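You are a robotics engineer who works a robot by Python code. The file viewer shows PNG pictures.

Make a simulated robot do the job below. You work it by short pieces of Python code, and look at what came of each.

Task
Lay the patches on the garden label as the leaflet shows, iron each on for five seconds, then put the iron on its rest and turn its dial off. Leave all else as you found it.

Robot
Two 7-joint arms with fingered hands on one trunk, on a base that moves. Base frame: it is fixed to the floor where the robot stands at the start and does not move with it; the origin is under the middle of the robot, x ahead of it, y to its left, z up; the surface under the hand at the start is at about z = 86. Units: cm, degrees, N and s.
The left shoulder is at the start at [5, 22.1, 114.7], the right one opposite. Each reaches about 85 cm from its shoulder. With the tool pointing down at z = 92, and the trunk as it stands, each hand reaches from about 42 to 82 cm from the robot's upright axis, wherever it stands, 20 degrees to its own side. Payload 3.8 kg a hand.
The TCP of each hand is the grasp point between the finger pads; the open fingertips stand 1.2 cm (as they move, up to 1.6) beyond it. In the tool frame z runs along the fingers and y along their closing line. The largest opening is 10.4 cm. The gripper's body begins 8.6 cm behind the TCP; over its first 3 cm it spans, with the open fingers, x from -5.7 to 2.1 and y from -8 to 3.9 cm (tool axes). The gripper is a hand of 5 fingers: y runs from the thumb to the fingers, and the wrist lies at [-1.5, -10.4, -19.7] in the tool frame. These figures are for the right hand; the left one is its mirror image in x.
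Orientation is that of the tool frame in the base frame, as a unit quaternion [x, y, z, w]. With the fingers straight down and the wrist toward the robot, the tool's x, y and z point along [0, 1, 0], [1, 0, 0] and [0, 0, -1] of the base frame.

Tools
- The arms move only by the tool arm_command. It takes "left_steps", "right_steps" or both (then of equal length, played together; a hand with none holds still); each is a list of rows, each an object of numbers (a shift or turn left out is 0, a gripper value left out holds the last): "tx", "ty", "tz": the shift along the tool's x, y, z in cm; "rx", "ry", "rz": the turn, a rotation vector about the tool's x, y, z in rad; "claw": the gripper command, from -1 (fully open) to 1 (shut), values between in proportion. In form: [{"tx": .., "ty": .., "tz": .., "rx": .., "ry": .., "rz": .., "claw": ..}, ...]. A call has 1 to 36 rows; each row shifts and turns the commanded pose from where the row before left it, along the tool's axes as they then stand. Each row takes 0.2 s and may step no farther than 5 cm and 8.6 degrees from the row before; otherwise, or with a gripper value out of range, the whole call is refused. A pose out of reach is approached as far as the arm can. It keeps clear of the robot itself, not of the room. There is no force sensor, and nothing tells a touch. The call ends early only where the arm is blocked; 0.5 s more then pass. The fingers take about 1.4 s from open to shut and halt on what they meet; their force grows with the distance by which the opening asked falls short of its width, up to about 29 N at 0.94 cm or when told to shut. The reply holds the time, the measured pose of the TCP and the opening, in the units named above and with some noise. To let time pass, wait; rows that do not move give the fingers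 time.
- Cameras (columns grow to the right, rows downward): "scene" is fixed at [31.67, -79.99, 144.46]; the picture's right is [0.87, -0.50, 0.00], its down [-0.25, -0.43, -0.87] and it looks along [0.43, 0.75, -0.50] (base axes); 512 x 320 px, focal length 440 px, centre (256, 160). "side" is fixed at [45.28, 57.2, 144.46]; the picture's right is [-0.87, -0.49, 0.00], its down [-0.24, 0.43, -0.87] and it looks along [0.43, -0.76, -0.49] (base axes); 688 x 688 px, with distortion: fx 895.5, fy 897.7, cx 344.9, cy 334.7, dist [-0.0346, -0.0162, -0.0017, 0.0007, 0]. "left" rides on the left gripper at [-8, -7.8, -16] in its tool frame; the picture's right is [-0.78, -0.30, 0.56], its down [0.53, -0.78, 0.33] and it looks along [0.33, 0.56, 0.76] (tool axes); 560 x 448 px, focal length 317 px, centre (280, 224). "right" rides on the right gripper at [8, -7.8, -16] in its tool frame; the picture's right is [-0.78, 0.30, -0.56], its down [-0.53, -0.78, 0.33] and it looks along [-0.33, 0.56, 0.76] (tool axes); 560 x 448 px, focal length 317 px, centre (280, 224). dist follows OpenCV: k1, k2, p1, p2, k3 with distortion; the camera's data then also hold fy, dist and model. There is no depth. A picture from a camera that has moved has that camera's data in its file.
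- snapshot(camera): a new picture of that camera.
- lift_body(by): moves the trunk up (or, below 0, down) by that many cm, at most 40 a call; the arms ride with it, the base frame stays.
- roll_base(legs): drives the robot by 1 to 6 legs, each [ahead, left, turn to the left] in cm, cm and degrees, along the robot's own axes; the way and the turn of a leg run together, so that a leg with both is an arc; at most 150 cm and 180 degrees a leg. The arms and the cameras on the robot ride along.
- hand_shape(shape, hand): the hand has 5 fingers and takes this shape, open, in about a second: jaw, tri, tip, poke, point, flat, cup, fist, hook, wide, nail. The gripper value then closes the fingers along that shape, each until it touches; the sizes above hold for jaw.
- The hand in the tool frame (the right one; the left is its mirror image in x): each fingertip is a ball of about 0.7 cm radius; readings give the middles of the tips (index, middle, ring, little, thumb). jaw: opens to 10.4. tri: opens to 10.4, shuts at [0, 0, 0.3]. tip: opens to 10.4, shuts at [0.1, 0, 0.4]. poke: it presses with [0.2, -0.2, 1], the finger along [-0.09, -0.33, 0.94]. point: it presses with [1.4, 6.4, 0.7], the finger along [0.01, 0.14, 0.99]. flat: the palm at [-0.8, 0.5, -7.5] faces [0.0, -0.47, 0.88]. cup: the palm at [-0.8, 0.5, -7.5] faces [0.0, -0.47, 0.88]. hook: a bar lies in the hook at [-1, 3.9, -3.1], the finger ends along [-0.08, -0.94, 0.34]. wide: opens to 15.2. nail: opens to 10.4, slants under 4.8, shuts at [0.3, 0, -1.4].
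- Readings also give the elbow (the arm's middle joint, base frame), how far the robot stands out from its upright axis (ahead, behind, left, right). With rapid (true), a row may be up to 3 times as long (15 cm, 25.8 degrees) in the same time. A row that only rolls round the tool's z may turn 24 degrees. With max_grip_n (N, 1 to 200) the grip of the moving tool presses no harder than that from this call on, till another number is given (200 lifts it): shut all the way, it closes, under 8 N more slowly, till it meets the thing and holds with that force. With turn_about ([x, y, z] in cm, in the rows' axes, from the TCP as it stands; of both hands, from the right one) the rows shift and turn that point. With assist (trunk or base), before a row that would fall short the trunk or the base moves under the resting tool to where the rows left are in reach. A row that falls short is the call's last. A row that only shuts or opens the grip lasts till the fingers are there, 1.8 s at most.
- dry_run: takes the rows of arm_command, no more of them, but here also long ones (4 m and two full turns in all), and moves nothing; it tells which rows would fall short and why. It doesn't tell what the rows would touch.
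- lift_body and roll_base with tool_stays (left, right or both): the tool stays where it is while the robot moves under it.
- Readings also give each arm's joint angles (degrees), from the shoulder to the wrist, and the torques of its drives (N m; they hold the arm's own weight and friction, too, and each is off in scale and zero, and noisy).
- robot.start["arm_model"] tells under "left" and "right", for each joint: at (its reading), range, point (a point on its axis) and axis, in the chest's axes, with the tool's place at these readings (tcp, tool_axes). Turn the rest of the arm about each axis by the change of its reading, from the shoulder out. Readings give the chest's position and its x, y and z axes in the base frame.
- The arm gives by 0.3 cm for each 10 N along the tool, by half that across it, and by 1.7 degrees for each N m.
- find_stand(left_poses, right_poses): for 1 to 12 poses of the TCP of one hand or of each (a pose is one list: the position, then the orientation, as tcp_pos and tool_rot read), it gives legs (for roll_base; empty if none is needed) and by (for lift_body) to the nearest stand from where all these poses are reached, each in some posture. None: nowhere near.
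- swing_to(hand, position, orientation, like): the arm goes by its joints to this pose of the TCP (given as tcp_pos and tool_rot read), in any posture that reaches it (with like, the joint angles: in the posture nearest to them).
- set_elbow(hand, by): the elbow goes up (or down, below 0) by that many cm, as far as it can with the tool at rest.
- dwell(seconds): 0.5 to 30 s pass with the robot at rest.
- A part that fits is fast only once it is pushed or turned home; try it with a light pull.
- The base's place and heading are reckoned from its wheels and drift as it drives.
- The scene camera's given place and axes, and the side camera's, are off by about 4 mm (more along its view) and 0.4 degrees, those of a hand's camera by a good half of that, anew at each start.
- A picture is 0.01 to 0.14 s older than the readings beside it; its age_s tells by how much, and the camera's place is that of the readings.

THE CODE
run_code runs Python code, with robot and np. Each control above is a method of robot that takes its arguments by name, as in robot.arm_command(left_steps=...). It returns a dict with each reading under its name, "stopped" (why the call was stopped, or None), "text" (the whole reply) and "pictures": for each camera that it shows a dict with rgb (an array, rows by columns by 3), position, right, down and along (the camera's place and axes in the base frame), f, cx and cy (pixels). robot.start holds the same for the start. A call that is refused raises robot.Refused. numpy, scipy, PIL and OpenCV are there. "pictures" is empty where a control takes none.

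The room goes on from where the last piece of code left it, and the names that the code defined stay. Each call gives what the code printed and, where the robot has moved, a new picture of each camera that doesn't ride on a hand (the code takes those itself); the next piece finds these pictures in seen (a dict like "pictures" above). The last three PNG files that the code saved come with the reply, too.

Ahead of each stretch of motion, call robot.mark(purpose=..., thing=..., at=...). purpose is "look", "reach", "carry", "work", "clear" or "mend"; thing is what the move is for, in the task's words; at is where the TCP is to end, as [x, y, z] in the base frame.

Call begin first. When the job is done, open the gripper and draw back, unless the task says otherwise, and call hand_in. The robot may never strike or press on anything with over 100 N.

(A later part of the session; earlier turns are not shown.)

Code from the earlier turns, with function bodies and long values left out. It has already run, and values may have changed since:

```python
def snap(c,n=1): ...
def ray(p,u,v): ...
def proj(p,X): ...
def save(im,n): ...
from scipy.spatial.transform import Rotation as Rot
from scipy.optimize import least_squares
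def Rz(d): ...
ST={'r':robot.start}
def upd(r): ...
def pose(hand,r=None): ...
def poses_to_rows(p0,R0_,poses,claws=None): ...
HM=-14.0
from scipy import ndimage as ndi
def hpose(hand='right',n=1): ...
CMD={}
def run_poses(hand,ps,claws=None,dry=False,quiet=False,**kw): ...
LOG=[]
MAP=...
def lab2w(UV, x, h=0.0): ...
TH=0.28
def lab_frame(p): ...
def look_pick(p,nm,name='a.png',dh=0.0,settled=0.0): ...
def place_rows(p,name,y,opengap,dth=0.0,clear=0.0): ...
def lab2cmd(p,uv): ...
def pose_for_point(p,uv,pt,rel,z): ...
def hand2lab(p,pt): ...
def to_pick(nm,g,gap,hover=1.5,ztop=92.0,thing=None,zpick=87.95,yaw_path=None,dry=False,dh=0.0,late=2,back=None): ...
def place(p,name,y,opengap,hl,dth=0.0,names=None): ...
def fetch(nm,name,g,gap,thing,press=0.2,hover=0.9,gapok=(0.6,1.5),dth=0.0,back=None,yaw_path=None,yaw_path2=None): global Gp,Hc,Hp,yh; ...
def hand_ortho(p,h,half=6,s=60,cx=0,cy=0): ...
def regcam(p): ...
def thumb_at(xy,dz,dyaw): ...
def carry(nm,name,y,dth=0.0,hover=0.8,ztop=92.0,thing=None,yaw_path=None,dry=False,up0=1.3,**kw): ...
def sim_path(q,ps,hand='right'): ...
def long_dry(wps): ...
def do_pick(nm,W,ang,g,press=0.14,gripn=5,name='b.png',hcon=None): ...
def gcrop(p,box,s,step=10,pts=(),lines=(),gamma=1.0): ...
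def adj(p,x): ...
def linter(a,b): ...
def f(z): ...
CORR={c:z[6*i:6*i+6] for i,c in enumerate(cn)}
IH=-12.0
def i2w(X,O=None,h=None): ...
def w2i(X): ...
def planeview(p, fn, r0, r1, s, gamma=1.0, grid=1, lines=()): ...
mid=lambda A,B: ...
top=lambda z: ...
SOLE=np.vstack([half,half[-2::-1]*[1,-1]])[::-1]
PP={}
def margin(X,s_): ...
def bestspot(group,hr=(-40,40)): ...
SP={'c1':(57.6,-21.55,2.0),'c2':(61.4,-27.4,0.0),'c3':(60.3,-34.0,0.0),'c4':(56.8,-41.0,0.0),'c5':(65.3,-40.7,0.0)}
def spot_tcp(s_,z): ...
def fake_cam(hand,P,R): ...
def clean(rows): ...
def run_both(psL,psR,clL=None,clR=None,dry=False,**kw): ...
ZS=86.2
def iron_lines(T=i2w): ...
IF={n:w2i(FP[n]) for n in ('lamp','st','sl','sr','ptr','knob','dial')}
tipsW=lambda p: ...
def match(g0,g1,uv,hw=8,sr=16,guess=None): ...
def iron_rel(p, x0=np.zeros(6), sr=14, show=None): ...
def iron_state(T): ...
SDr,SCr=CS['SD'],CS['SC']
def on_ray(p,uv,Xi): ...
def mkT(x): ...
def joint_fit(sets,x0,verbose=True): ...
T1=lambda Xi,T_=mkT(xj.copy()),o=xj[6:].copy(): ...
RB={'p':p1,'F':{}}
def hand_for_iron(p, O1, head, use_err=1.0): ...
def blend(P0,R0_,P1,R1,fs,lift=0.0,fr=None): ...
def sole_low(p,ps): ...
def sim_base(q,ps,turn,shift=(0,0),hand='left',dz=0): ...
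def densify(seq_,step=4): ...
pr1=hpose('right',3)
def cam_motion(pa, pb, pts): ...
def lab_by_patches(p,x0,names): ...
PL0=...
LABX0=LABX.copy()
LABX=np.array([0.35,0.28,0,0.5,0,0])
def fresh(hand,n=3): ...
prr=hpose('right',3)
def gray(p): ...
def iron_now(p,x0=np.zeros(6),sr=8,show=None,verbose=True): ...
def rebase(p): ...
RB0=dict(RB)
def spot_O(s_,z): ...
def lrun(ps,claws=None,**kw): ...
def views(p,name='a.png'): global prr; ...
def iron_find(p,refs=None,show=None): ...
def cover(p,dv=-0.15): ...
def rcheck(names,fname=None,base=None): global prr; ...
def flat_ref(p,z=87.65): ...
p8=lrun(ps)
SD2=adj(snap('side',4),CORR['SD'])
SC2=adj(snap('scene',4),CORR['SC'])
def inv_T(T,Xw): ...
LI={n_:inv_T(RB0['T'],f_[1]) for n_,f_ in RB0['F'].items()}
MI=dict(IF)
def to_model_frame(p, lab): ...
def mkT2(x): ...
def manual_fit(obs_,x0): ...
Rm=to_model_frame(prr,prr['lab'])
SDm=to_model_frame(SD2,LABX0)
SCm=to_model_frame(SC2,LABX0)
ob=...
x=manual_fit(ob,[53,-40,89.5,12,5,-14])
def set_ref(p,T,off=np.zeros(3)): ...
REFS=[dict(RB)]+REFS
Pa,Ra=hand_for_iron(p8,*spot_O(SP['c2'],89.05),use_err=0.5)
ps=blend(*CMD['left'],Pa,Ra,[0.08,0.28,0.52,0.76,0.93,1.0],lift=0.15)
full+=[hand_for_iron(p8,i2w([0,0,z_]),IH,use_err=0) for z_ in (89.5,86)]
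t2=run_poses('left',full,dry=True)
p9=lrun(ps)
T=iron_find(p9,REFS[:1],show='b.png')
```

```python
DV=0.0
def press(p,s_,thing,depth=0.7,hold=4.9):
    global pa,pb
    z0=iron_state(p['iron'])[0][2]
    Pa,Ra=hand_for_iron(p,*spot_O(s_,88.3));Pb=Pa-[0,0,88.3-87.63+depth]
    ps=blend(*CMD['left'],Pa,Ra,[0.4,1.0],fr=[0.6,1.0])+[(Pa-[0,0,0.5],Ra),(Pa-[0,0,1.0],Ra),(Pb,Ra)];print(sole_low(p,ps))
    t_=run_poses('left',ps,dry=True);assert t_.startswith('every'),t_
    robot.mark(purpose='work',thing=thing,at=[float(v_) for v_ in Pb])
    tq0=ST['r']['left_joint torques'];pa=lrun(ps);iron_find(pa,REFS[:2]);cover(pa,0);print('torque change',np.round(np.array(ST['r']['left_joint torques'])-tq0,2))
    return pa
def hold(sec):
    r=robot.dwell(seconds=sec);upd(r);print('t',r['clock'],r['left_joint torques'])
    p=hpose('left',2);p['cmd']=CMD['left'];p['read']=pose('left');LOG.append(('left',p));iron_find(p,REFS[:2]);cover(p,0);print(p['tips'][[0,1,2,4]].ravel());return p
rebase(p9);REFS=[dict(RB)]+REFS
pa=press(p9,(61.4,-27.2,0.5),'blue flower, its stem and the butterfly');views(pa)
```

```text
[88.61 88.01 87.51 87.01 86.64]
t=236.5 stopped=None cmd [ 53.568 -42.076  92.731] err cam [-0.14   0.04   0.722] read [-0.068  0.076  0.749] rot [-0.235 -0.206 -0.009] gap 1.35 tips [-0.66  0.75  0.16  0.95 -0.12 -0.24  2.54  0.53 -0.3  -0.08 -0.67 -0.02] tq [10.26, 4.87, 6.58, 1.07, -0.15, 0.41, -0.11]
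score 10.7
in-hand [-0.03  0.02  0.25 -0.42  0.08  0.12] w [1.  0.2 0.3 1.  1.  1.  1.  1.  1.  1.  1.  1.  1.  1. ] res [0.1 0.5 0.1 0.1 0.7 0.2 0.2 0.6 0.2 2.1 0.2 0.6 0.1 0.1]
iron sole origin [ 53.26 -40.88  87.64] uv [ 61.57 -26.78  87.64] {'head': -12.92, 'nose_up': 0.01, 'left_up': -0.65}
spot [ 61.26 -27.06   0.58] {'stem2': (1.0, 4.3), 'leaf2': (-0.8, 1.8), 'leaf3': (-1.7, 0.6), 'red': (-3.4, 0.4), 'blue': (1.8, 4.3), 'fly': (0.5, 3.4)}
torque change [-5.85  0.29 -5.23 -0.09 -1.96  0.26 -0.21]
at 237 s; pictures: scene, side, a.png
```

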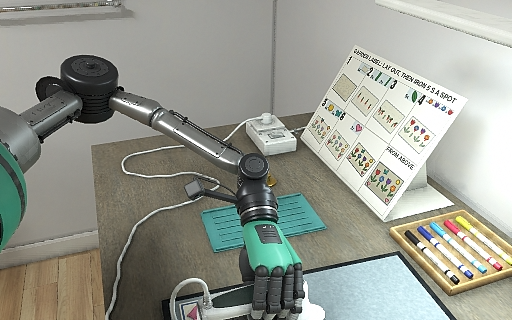

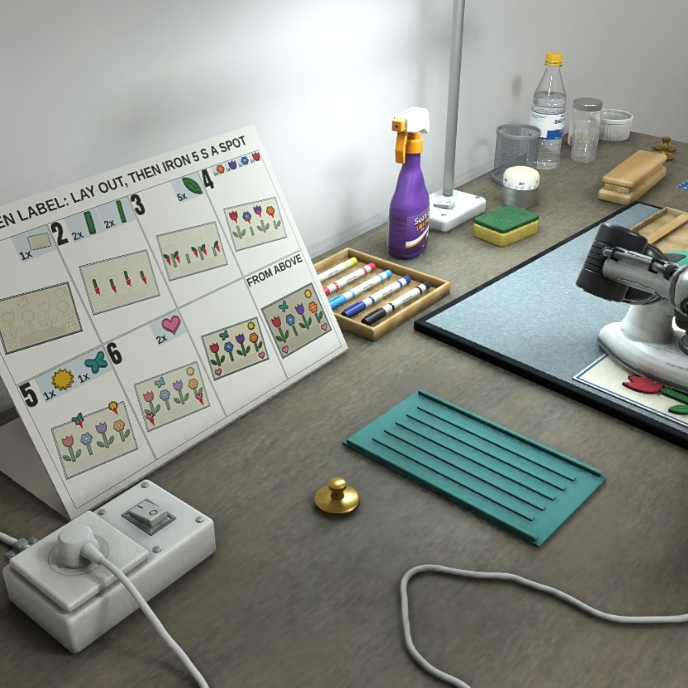

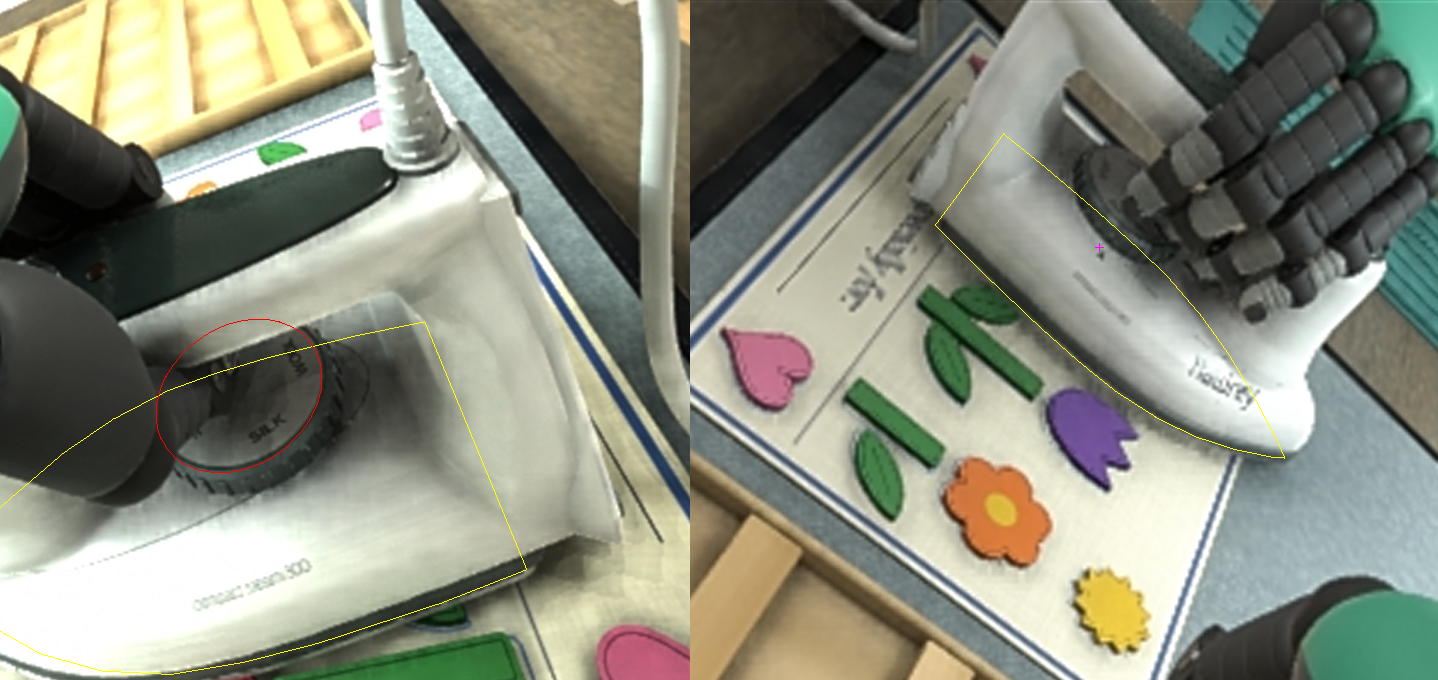

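```python
pb=hold(5.0);views(pb)
save(np.hstack([gcrop(p,(220,240,270,290),8,step=0) for p in (pa,pb)]),'b.png')
rcheck(['leaf3','stem3','leaf4'],'c.png');
```

```text
t 241.5 [10.34, 4.54, 5.95, 0.71, -0.54, 0.09, -0.29]
score 10.6
in-hand [ 0.04 -0.02  0.21 -0.57 -0.36  1.35] w [1.  0.4 0.7 1.  1.  1.  1.  1.  1.  1.  1.  1.  1.  1. ] res [0.2 1.3 0.4 0.3 0.4 0.  0.  0.8 0.2 1.  0.2 1.8 0.4 0.4]
iron sole origin [ 53.46 -41.1   87.7 ] uv [ 61.82 -26.94  87.7 ] {'head': -11.4, 'nose_up': 0.15, 'left_up': -0.54}
spot [ 61.5  -27.22   2.1 ] {'stem2': (0.7, 4.4), 'leaf2': (-1.0, 1.6), 'leaf3': (-1.5, 0.8), 'red': (-3.5, 0.4), 'blue': (1.9, 4.4), 'fly': (0.6, 3.5)}
[-0.53  0.73  0.16  0.99 -0.2  -0.19  2.6   0.26 -0.55 -0.04 -0.6  -0.1 ]
reg (array([ 0.445,  0.104, -0.101,  0.385, -0.142, -0.013]), np.int64(531), np.float64(0.004713729899231164))
  leaf3: moved [ 0.18  0.31 -2.53] -> error [ 0.18  0.26 -5.03] seen 0.61 res 0.24
  stem3: moved [-0.01  0.02  0.33] -> error [0.   0.04 0.53] seen 0.65 res 0.28
  leaf4: moved [0.   0.03 0.18] -> error [-0.02  0.08  1.18] seen 0.67 res 0.08
at 242 s; pictures: scene, side, a.png, b.png, c.png
```

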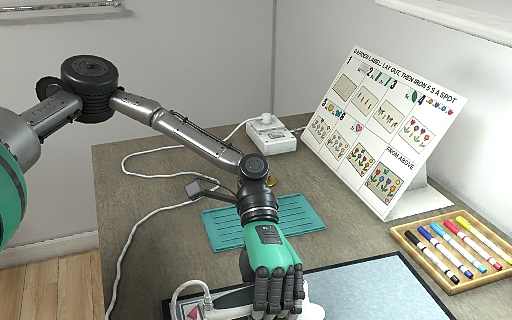

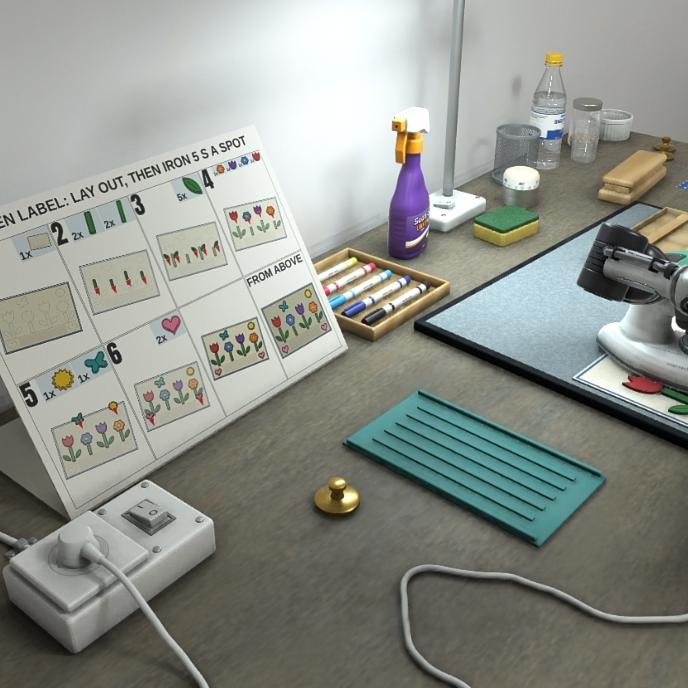

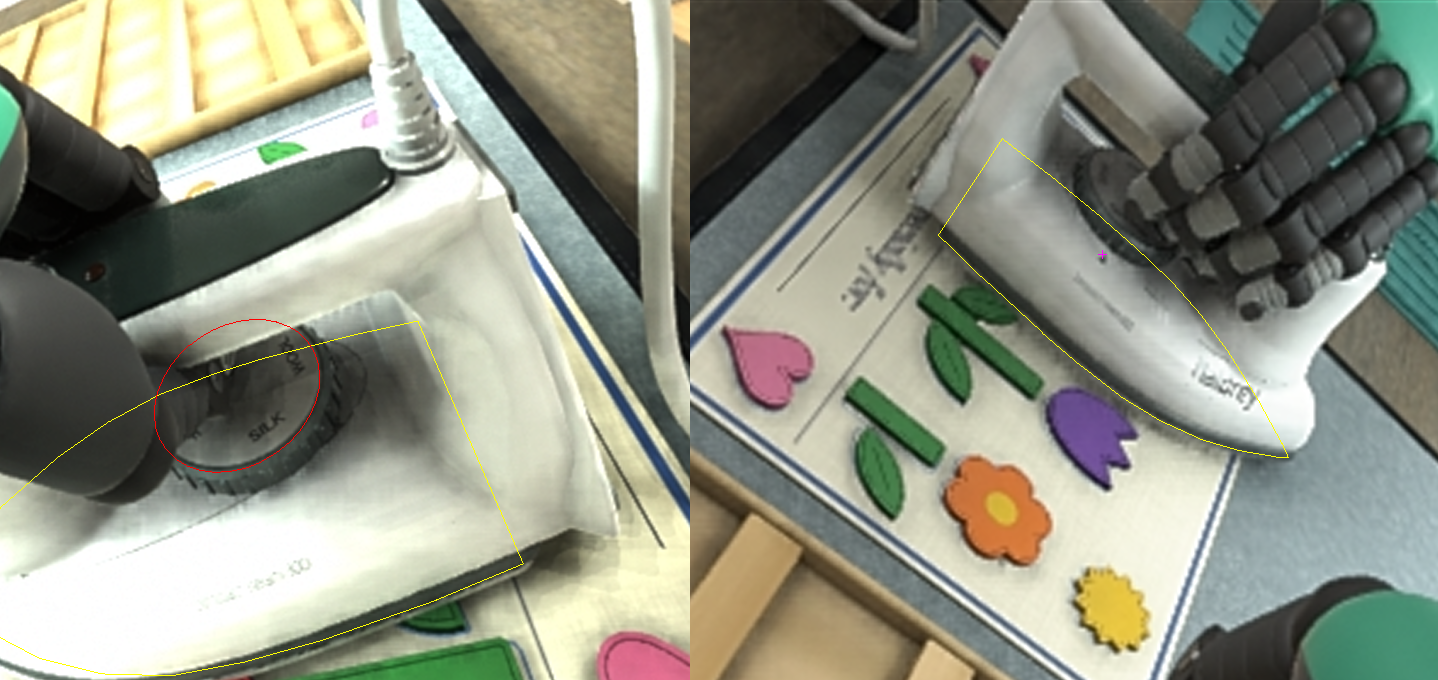

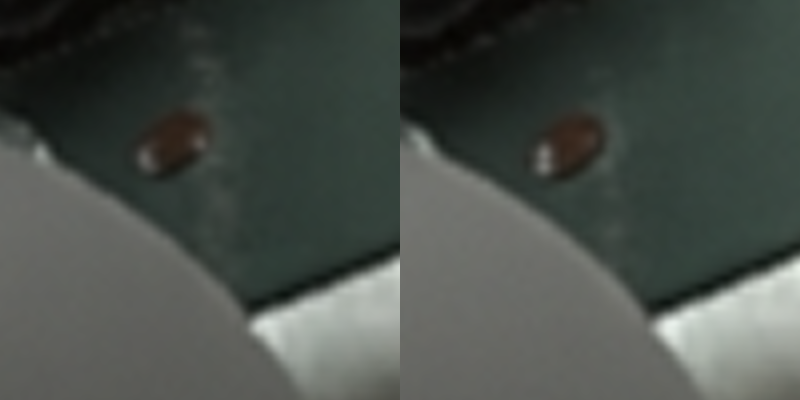

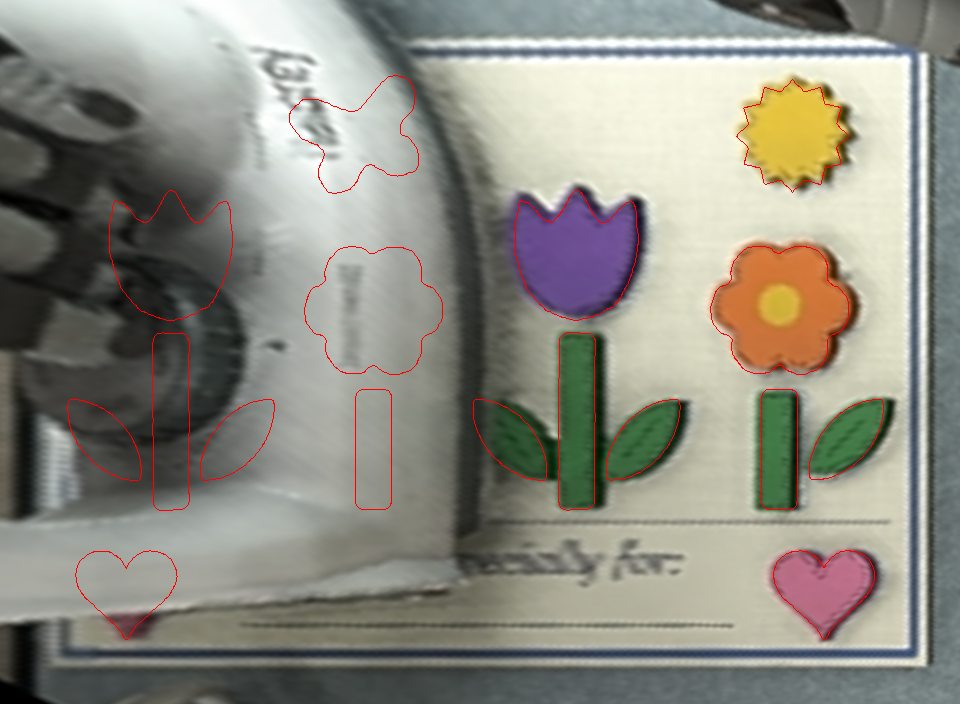

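```python
def transfer(p,s_,z=89.15,fs=(0.12,0.4,0.7,0.92,1.0)):
    Pc,Rc=CMD['left']
    Pa,Ra=hand_for_iron(p,*spot_O(s_,z),use_err=0.0)
    up=[(Pc+[0,0,z_],Rc) for z_ in (1.0,2.2)]
    ps=up+blend(*up[-1],Pa,Ra,list(fs),lift=0.3);print(sole_low(p,ps))
    t_=run_poses('left',ps,dry=True);assert t_.startswith('every'),t_
    robot.mark(purpose='carry',thing='iron',at=[float(v_) for v_ in Pa-[0,0,z-87.63]])
    q_=lrun(ps);iron_find(q_,REFS[:2]);cover(q_,0);return q_
flat_ref(pb);REFS=[dict(RB)]+REFS
SP['c3']=(60.2,-33.9,0.0)
p10=transfer(pb,SP['c3']);views(p10)
SD2=adj(snap('side',4),CORR['SD'])
save(np.hstack([gcrop(SDr,(578,320,688,435),6,step=20)[:680],gcrop(SD2,(578,320,688,435),6,step=20)[:680]]),'b.png')
```

```text
[87.83 89.03 89.15 89.36 89.36 89.21 89.15]
t=243.4 stopped=None cmd [ 50.711 -48.389  95.048] err cam [-0.332  0.161  0.106] read [-0.101  0.019  0.002] rot [-0.055 -0.104 -0.132] gap 1.28 tips [-0.43  0.69  0.23  1.09 -0.21 -0.24  2.66  0.32 -0.48  0.13 -0.72 -0.14] tq [16.83, 3.5, 12.25, 1.05, 1.69, 0.09, 0.02]
score 10.0
in-hand [ 0.1   0.04 -0.1   0.33  0.08 -0.1 ] w [1.  0.  0.  1.  1.  1.  0.1 1.  1.  1.  1.  0.5 1.  1. ] res [0.1 2.8 1.  0.  0.3 0.4 0.8 0.4 0.2 0.1 0.2 0.6 0.  0.3]
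iron sole origin [ 50.43 -47.09  89.16] uv [ 60.32 -33.49  89.16] {'head': -13.73, 'nose_up': 0.04, 'left_up': 0.31}
spot [ 59.95 -33.75  -0.23] {'stem3': (2.3, 4.5), 'leaf3': (1.6, 3.7), 'leaf4': (1.1, 3.2), 'blue': (-3.8, 0.5), 'purple': (1.6, 4.5)}
at 243 s; pictures: scene, side, a.png, b.png
```

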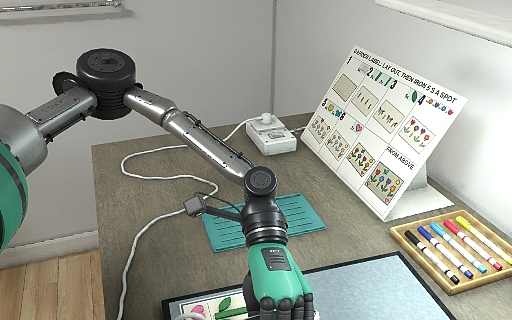

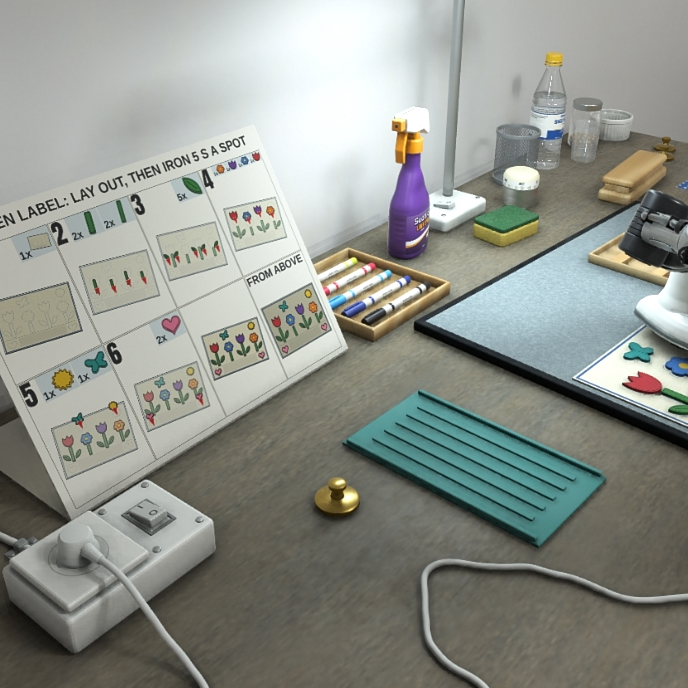

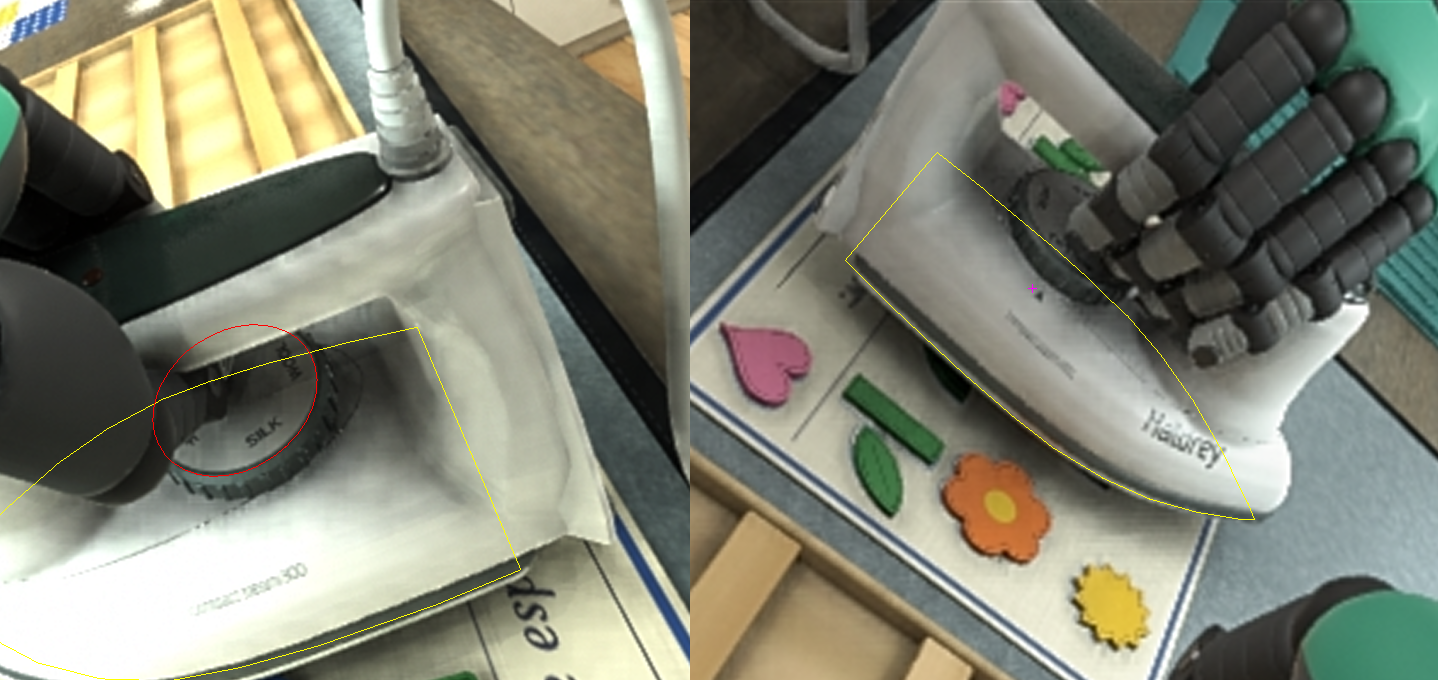

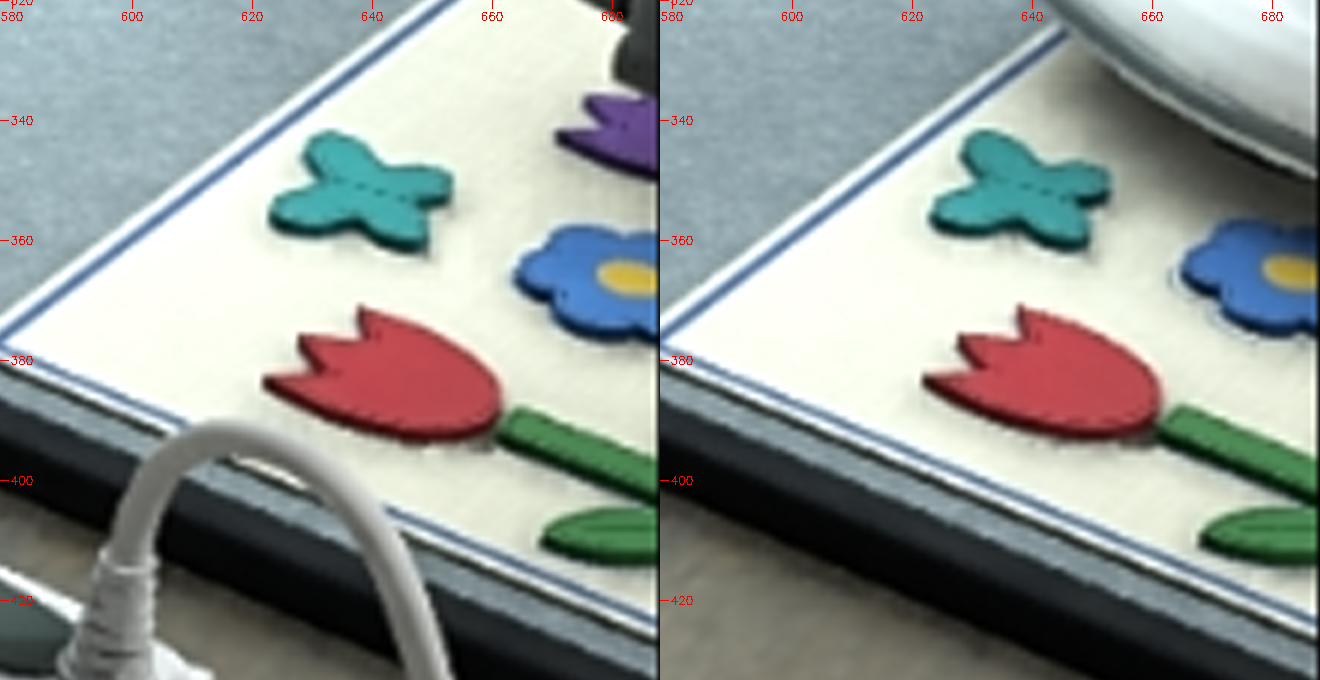

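```python
def hold(total):
    t0=ST['r']['clock'];ims=[]
    while ST['r']['clock']<t0+total-0.25:
        left_=t0+total-ST['r']['clock'];upd(robot.dwell(seconds=float(max(0.5,min(0.6,left_)))));q_=snap('left',1);c=proj(RB['p'],RB['F']['lamp'][1]);ims.append(gcrop(q_,(c[0]-12,c[1]-12,c[0]+12,c[1]+12),5,step=0)[:118,:118])
    print('t',ST['r']['clock'],ST['r']['left_joint torques'],len(ims));save(np.hstack(ims),'b.png')
    p=hpose('left',2);p['cmd']=CMD['left'];p['read']=pose('left');LOG.append(('left',p));iron_find(p,REFS[:2]);cover(p,0);return p
pa=press(p10,SP['c3'],'purple flower, its stem and two leaves',depth=0.55)
assert ST['r']['left_joint torques'][4]<0.6
pb=hold(5.05);views(pb)
```

```text
[88.69 88.17 87.67 87.17 86.95]
t=245.1 stopped=None cmd [ 50.936 -48.562  92.975] err cam [-0.084 -0.086  0.537] read [-0.086 -0.028  0.435] rot [-0.176 -0.849 -0.141] gap 1.23 tips [-0.65  1.02  0.29  1.13 -0.08 -0.24  2.7   0.39 -0.39 -0.03 -0.59 -0.09] tq [12.31, 3.0, 7.41, -0.25, 0.2, 0.09, 0.0]
score 10.3
in-hand [ 0.11 -0.    0.02 -0.02  0.8   1.28] w [1.  0.1 0.3 1.  1.  1.  1.  1.  1.  1.  1.  0.6 1.  1. ] res [0.1 0.3 0.7 0.3 0.3 0.2 0.7 0.8 0.3 0.3 0.6 2.6 0.5 0.4]
iron sole origin [ 50.85 -47.61  87.63] uv [ 60.86 -33.9   87.63] {'head': -12.13, 'nose_up': 0.02, 'left_up': -0.3}
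spot [ 60.48 -34.16   1.37] {'stem3': (1.8, 4.5), 'leaf3': (1.1, 3.2), 'leaf4': (1.5, 3.5), 'blue': (-4.1, 0.2), 'purple': (1.9, 4.3), 'orange': (-4.0, 0.3)}
torque change [-4.52 -0.5  -4.84 -1.3  -1.49  0.   -0.02]
t 250.1 [12.98, 3.82, 7.9, 0.75, 0.29, -0.18, -0.15] 5
score 9.6
in-hand [ 0.05  0.06  0.1  -0.19  0.07  0.8 ] w [1.  0.6 0.  1.  1.  1.  0.3 1.  1.  1.  1.  0.7 1.  1. ] res [0.1 0.5 1.  0.4 1.  0.2 0.5 0.1 0.2 0.1 0.6 1.2 0.5 0.4]
iron sole origin [ 50.74 -47.45  87.49] uv [ 60.71 -33.76  87.49] {'head': -12.5, 'nose_up': 0.02, 'left_up': -0.36}
spot [ 60.33 -34.03   1.  ] {'stem3': (2.0, 4.5), 'leaf3': (1.3, 3.3), 'leaf4': (1.4, 3.5), 'blue': (-4.0, 0.3), 'purple': (1.9, 4.3), 'orange': (-4.1, 0.2)}
at 253 s; pictures: scene, side, b.png, a.png
```

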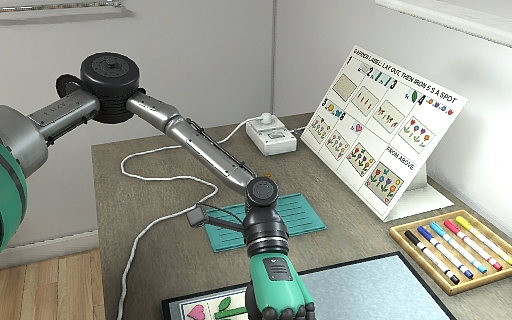

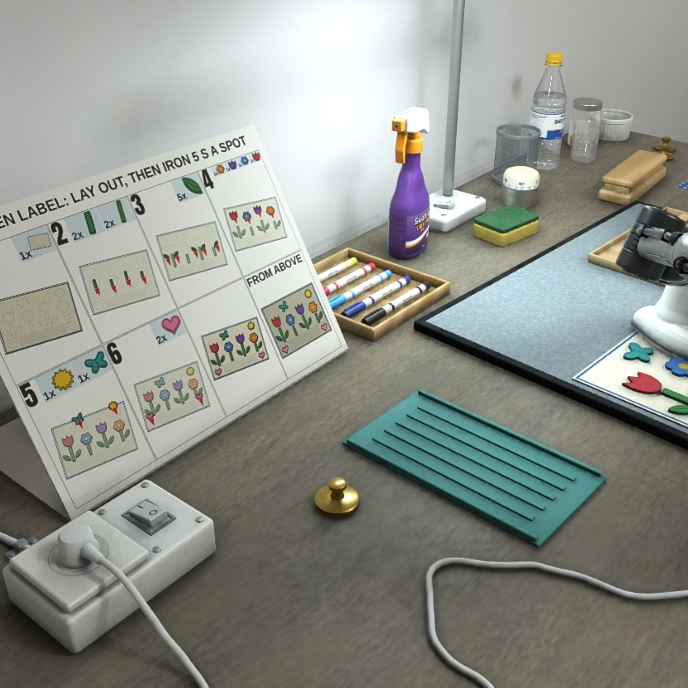

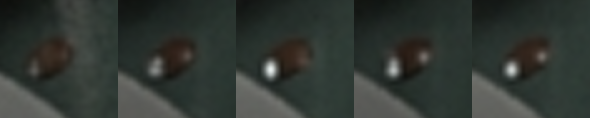

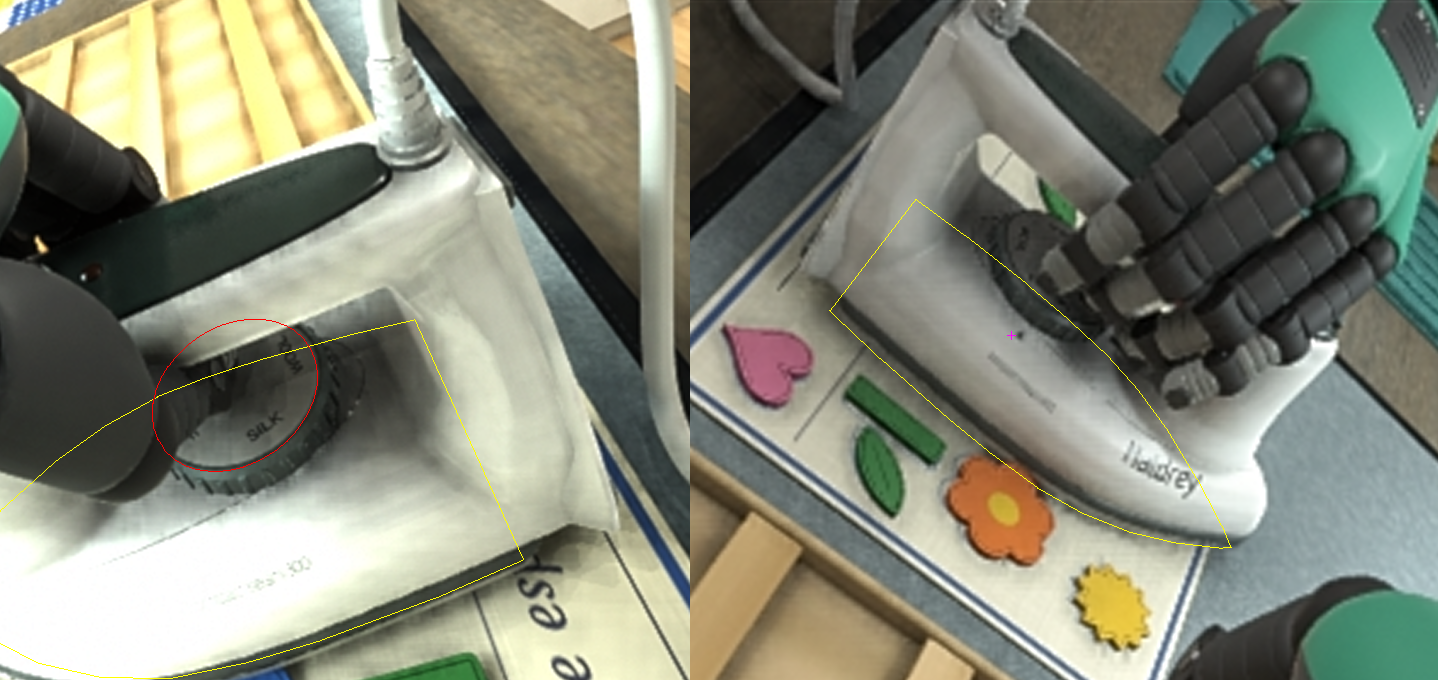

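```python
Pc,Rc=CMD['left']
robot.mark(purpose='carry',thing='iron',at=[float(v_) for v_ in Pc+[0,0,2.6]])
p11=lrun([(Pc+[0,0,z_],Rc) for z_ in (1.0,2.1,2.6)]);iron_find(p11,REFS[:2])
o=rcheck(['orange','stem4','leaf5','sun','heart2'],'a.png')
def yellow_centre(p,nm):
    c=proj(p,lab2w([PL0[nm][:2]],p['lab'],TH)[0]);f=p['rgb'].astype(np.float32);yy,xx=np.mgrid[:f.shape[0],:f.shape[1]]
    sc=(f[...,1]-f[...,2])/(f.sum(-1)+1) if nm=='blue' else (f[...,1]/(f[...,0]+1))
    near=np.hypot(xx-c[0],yy-c[1])<0.95*p['f']/np.linalg.norm(lab2w([PL0[nm][:2]],p['lab'])[0]-p['position'])*1.15
    v_=sc[near];thr=(np.percentile(v_,90)+np.percentile(v_,10))/2;m=near&(sc>thr)&(f[...,2]<0.7*f[...,1]);lb,n_=ndi.label(m);k_=np.argmax(ndi.sum(m,lb,range(1,n_+1)))+1
    cy,cx=ndi.center_of_mass(lb==k_);L,B=lab_frame(p);d=ray(p,cx,cy);o_=np.array(p['position']);X=o_+d*(((L+TH*B[:,2]-o_)@B[:,2])/(d@B[:,2]));return (B.T@(X-L))[:2]-MAP[nm][1:3]
print('orange centre before',yellow_centre(pr1,'orange'),'now',yellow_centre(prr,'orange'))
```

```text
t=254.4 stopped=None cmd [ 50.936 -48.562  95.575] err cam [-0.115  0.073  0.213] read [-0.026  0.062  0.035] rot [-0.068 -0.179 -0.009] gap 1.3 tips [-0.49  0.59  0.    0.97 -0.52 -0.39  2.64  0.34 -0.44 -0.04 -0.64 -0.22] tq [16.76, 3.66, 12.52, 0.57, 1.77, -0.01, 0.03]
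score 10.3
in-hand [ 0.06  0.12  0.09 -0.24 -0.37  0.01] w [1.  0.  0.2 1.  1.  1.  0.  1.  1.  1.  1.  0.6 1.  1. ] res [0.3 2.9 1.  0.2 0.1 0.  1.1 0.3 0.  0.1 0.  0.3 0.2 0.3]
iron sole origin [ 50.87 -47.36  89.97] uv [ 60.82 -33.64  89.97] {'head': -13.26, 'nose_up': 0.53, 'left_up': -0.58}
reg (array([ 0.461,  0.236, -0.12 ,  0.563,  0.023,  0.177]), np.int64(362), np.float64(0.009527455157487874))
  orange: moved [0.1  0.02 1.07] -> error [ 0.21 -0.08  1.57] seen 0.92 res 0.14
  stem4: moved [-0.02  0.01  0.36] -> error [-0.08  0.14 -0.44] seen 0.59 res 0.1
  leaf5: moved [-0.01  0.01 -0.69] -> error [ 0.06 -0.06 -4.69] seen 0.61 res 0.1
  sun: moved [ 0.01 -0.01  0.79] -> error [ 0.14 -0.05  1.19] seen 0.93 res 0.26
  heart2: moved [ 0.   -0.01 -0.1 ] -> error [0.   0.06 0.9 ] seen 0.75 res 0.07
orange centre before [ 0.147 -0.025] now [ 0.24  -0.027]
at 254 s; pictures: scene, side, a.png
```

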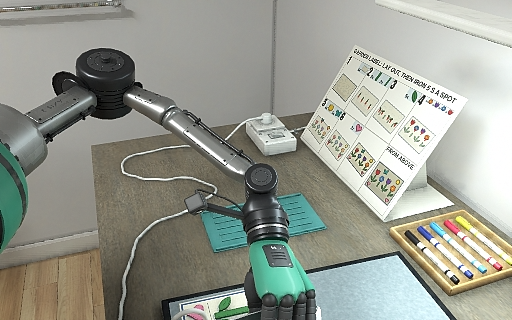

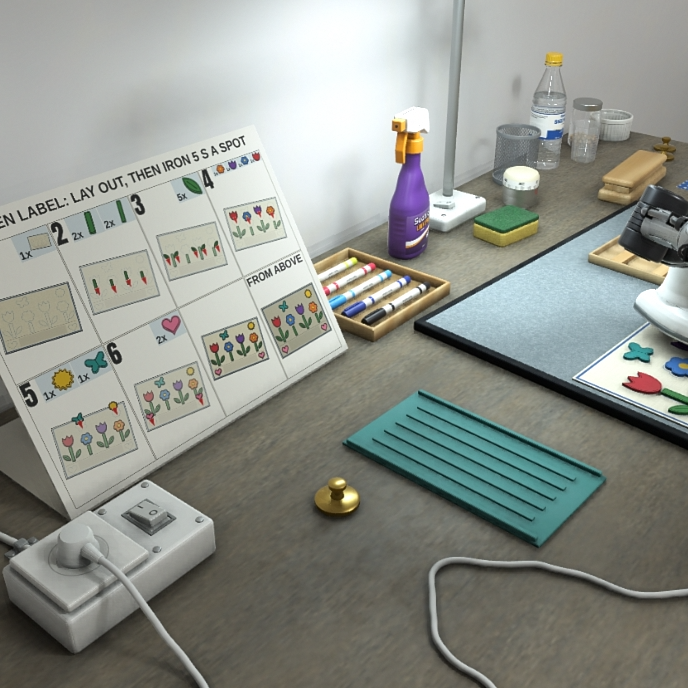

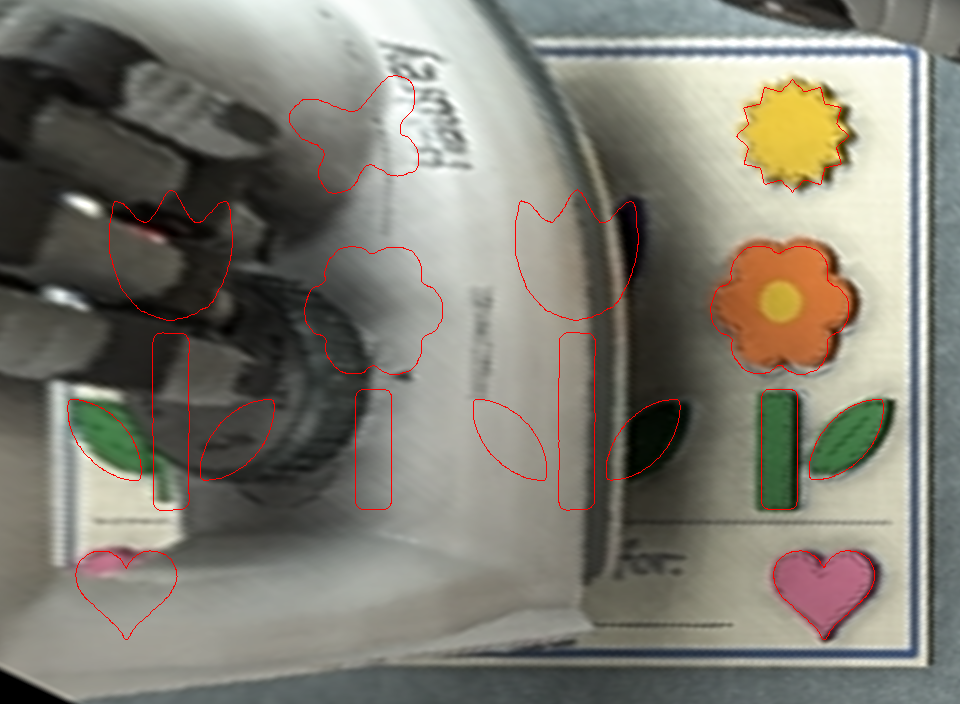

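```python
PP['orange']=PP['orange']+[0.1,0]
SP['c4']=(56.7,-40.9,0.5)
Pa,Ra=hand_for_iron(p11,*spot_O(SP['c4'],89.15),use_err=0.5)
ps=blend(*CMD['left'],Pa,Ra,[0.1,0.36,0.68,0.92,1.0],lift=0.2);print(sole_low(p11,ps))
for u_,h_ in ((65.3,0),(64,0),(63,0),(64.5,-8),(64.5,8),(66,-12)):
    full=list(ps)+[hand_for_iron(p11,*spot_O(SP['c4'],z_),use_err=0) for z_ in(87,89.2)]+[hand_for_iron(p11,*spot_O((u_,-40.5,h_),z_),use_err=0) for z_ in(89.2,86.9,89.5)]+[hand_for_iron(p11,i2w([0,0,z_]),IH,use_err=0) for z_ in (89.5,85.8)]
    print(u_,h_,run_poses('left',full,dry=True).split('\n')[0][:170])
robot.mark(purpose='carry',thing='iron',at=[float(v_) for v_ in Pa-[0,0,1.5]])
p12=lrun(ps);iron_find(p12,REFS[:2]);cover(p12,0);views(p12)
```

```text
[89.69 89.64 89.43 89.14 89.02]
65.3 0 left hand would fall short: row 8, 9, 10 (row 8: joint 1, 5 at its end (1 is at the shoulder); short by 1.8 cm and 0.0 degrees; another posture of the arm reaches the las
64 0 left hand would fall short: row 9 (row 9: joint 1, 5 at its end (1 is at the shoulder); short by 2.4 cm and 1.0 degrees; another posture of the arm reaches the last pose;
63 0 left hand would fall short: row 9 (row 9: joint 1, 5 at its end (1 is at the shoulder); short by 2.1 cm and 0.0 degrees; another posture of the arm reaches the last pose;
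64.5 -8 left hand would fall short: row 8, 9, 10, 11 (row 8: joint 1, 5 at its end (1 is at the shoulder); short by 3.0 cm and 3.0 degrees; another posture of the arm reaches the
64.5 8 left hand would fall short: row 9 (row 9: joint 1, 5 at its end (1 is at the shoulder); short by 0.7 cm and 0.0 degrees; another posture of the arm reaches the last pose;
66 -12 left hand would fall short: row 8, 9, 10, 11 (row 8: joint 1, 5 at its end (1 is at the shoulder); short by 4.6 cm and 6.0 degrees; another posture of the arm reaches the
t=256.0 stopped=None cmd [ 45.652 -54.518  94.85 ] err cam [-0.217 -0.     0.12 ] read [ 0.048 -0.032  0.08 ] rot [-0.092  0.034 -0.022] gap 1.3 tips [-0.49  0.59  0.    0.97 -0.52 -0.39  2.64  0.34 -0.44 -0.04 -0.64 -0.22] tq [16.99, 2.59, 12.12, 0.52, 1.25, 0.17, 0.01]
score 11.1
in-hand [ 0.08  0.11  0.06 -0.1  -0.34 -0.14] w [1.  0.6 0.  1.  1.  1.  1.  1.  1.  1.  1.  0.4 1.  1. ] res [0.4 0.3 1.1 0.1 0.1 0.2 0.1 0.3 0.3 0.2 0.4 1.3 0.2 0.4]
iron sole origin [ 45.44 -53.32  89.13] uv [ 56.99 -40.74  89.13] {'head': -13.17, 'nose_up': -0.14, 'left_up': 0.06}
spot [ 56.56 -40.98   0.33] {'stem4': (3.0, 4.3), 'leaf4': (-1.5, 0.6), 'leaf5': (1.7, 4.2), 'orange': (0.8, 3.9), 'sun': (-1.7, 1.2), 'heart2': (1.7, 4.4)}
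at 256 s; pictures: scene, side, a.png
```

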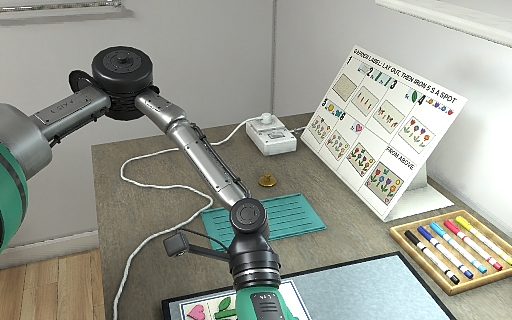

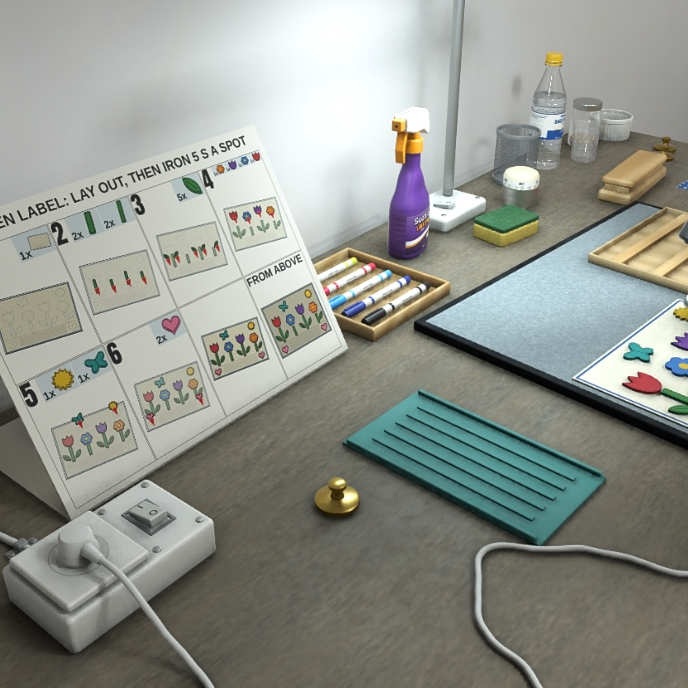

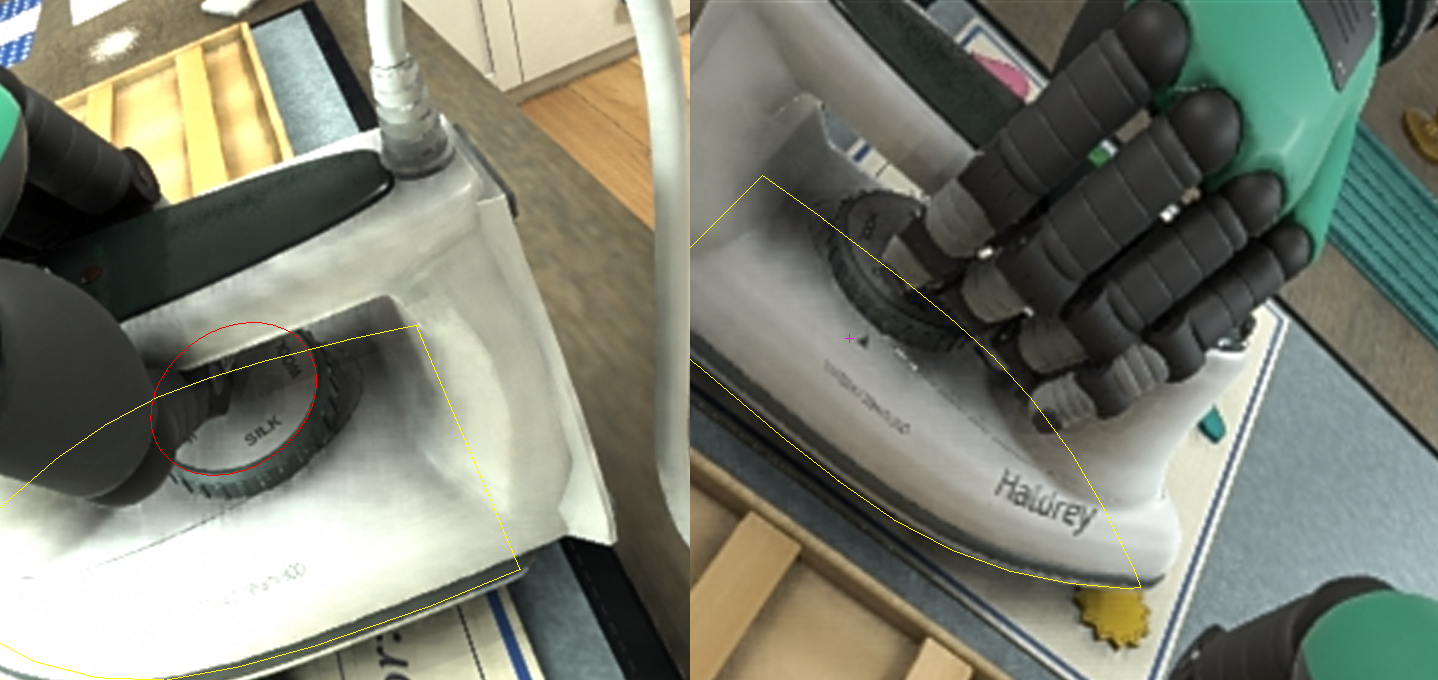

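```python
def press_hold_lift(p,s_,thing,depth=0.55,total=5.0,lift=2.5):
    global pa,pb,prm
    Pa,Ra=hand_for_iron(p,*spot_O(s_,88.3));Pb=Pa-[0,0,88.3-87.63+depth]
    ps=blend(*CMD['left'],Pa,Ra,[0.4,1.0],fr=[0.6,1.0])+[(Pa-[0,0,0.5],Ra),(Pa-[0,0,1.0],Ra),(Pb,Ra)];print(sole_low(p,ps))
    t_=run_poses('left',ps,dry=True);assert t_.startswith('every'),t_
    rows=clean(poses_to_rows(*CMD['left'],ps));ups=[(Pb+[0,0,z_],Ra) for z_ in (1.0,lift-0.45,lift)]
    robot.mark(purpose='work',thing=thing,at=[float(v_) for v_ in Pb])
    tq0=np.array(ST['r']['left_joint torques'])
    r=robot.arm_command(left_steps=rows);upd(r);CMD['left']=ps[-1];t0=r['clock'];dq=np.array(r['left_joint torques'])-tq0;print('down at',t0,'torque change',dq,r['stopped'])
    assert dq[0]<-2.5 or dq[4]<-0.9,'no contact'
    pa=hpose('left',1);pa['cmd']=CMD['left'];prm=hpose('right',1)
    upd(robot.dwell(seconds=1.5));pb=hpose('left',1);pb['cmd']=CMD['left']
    upd(robot.dwell(seconds=0.5));t1=ST['r']['clock']
    upd(robot.dwell(seconds=float(max(0.5,t0+total-t1-0.3))));t2=ST['r']['clock'];tq=ST['r']['left_joint torques']
    q_=lrun(ups);print('held until',t2,tq)
    for z_ in (pa,pb): iron_find(z_,REFS[:2]);cover(z_,0)
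    iron_find(q_,REFS[:2]);return q_
p13=press_hold_lift(p12,(56.6,-41.0,0.3),'orange flower, its stem, a leaf and a heart')
T=pa['iron']
save(np.hstack([gcrop(prm,(130,40,360,230),3.6,lines=iron_lines(T)[:1],pts=[T(IF['ptr'])],step=0)[:680],gcrop(hpose('right',2),(130,40,360,230),3.6,step=0)[:680]]),'a.png')
save(np.hstack([gcrop(p,(220,240,270,290),6,step=0) for p in (pa,pb,p13)]),'b.png')
```

```text
[88.67 88.17 87.67 87.17 86.95]
down at 257.1 torque change [-4.69  1.33 -4.64  0.4  -1.22 -0.21 -0.14] None
t=262.9 stopped=None cmd [ 45.676 -54.541  95.299] err cam [ 0.143 -0.018  0.091] read [ 0.124  0.081 -0.069] rot [-0.031  0.1   -0.112] gap 1.34 tips [-0.49  0.59  0.    0.99 -0.54 -0.43  2.64  0.34 -0.44 -0.04 -0.64 -0.22] tq [17.33, 2.57, 12.17, 0.81, 1.25, 0.24, 0.01]
held until 261.9 [13.27, 3.27, 7.37, 0.87, 0.1, -0.01, -0.09]
score 9.7
in-hand [ 0.08  0.09  0.07 -0.01 -0.31 -0.03] w [0.5 0.6 0.  1.  0.7 1.  1.  0.9 1.  1.  1.  0.6 1.  1. ] res [1.  0.1 2.4 0.2 0.8 0.1 0.3 2.  0.2 0.1 0.2 0.8 0.3 0.1]
iron sole origin [ 45.7  -53.33  87.59] uv [ 57.25 -40.69  87.59] {'head': -13.12, 'nose_up': -0.01, 'left_up': -0.0}
spot [ 56.81 -40.92   0.38] {'stem4': (3.1, 4.3), 'leaf4': (-1.5, 0.7), 'leaf5': (1.6, 4.2), 'orange': (1.0, 3.9), 'sun': (-1.4, 1.4), 'heart2': (1.4, 4.2)}
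score 9.0
in-hand [ 0.07  0.08  0.07 -0.11 -0.23 -0.06] w [0.2 0.8 0.  1.  0.  0.8 1.  0.9 1.  1.  1.  0.5 1.  1. ] res [0.9 0.2 2.3 0.  2.6 0.5 0.3 1.3 0.2 0.  0.3 0.9 0.  0.3]
iron sole origin [ 45.69 -53.34  87.59] uv [ 57.24 -40.7   87.59] {'head': -13.15, 'nose_up': -0.06, 'left_up': -0.06}
spot [ 56.8  -40.94   0.35] {'stem4': (3.1, 4.3), 'leaf4': (-1.5, 0.7), 'leaf5': (1.7, 4.2), 'orange': (1.0, 3.9), 'sun': (-1.4, 1.3), 'heart2': (1.5, 4.2)}
score 10.0
in-hand [ 0.07  0.09  0.04  0.2  -0.33 -0.27] w [0.4 0.5 0.  1.  1.  1.  1.  1.  1.  1.  1.  0.4 1.  1. ] res [0.9 0.2 2.4 0.4 0.1 0.3 0.3 0.2 0.3 0.6 0.2 1.3 0.2 0.1]
iron sole origin [ 45.84 -53.35  89.54] uv [ 57.38 -40.68  89.54] {'head': -13.42, 'nose_up': -0.08, 'left_up': 0.34}
at 263 s; pictures: scene, side, a.png, b.png
```

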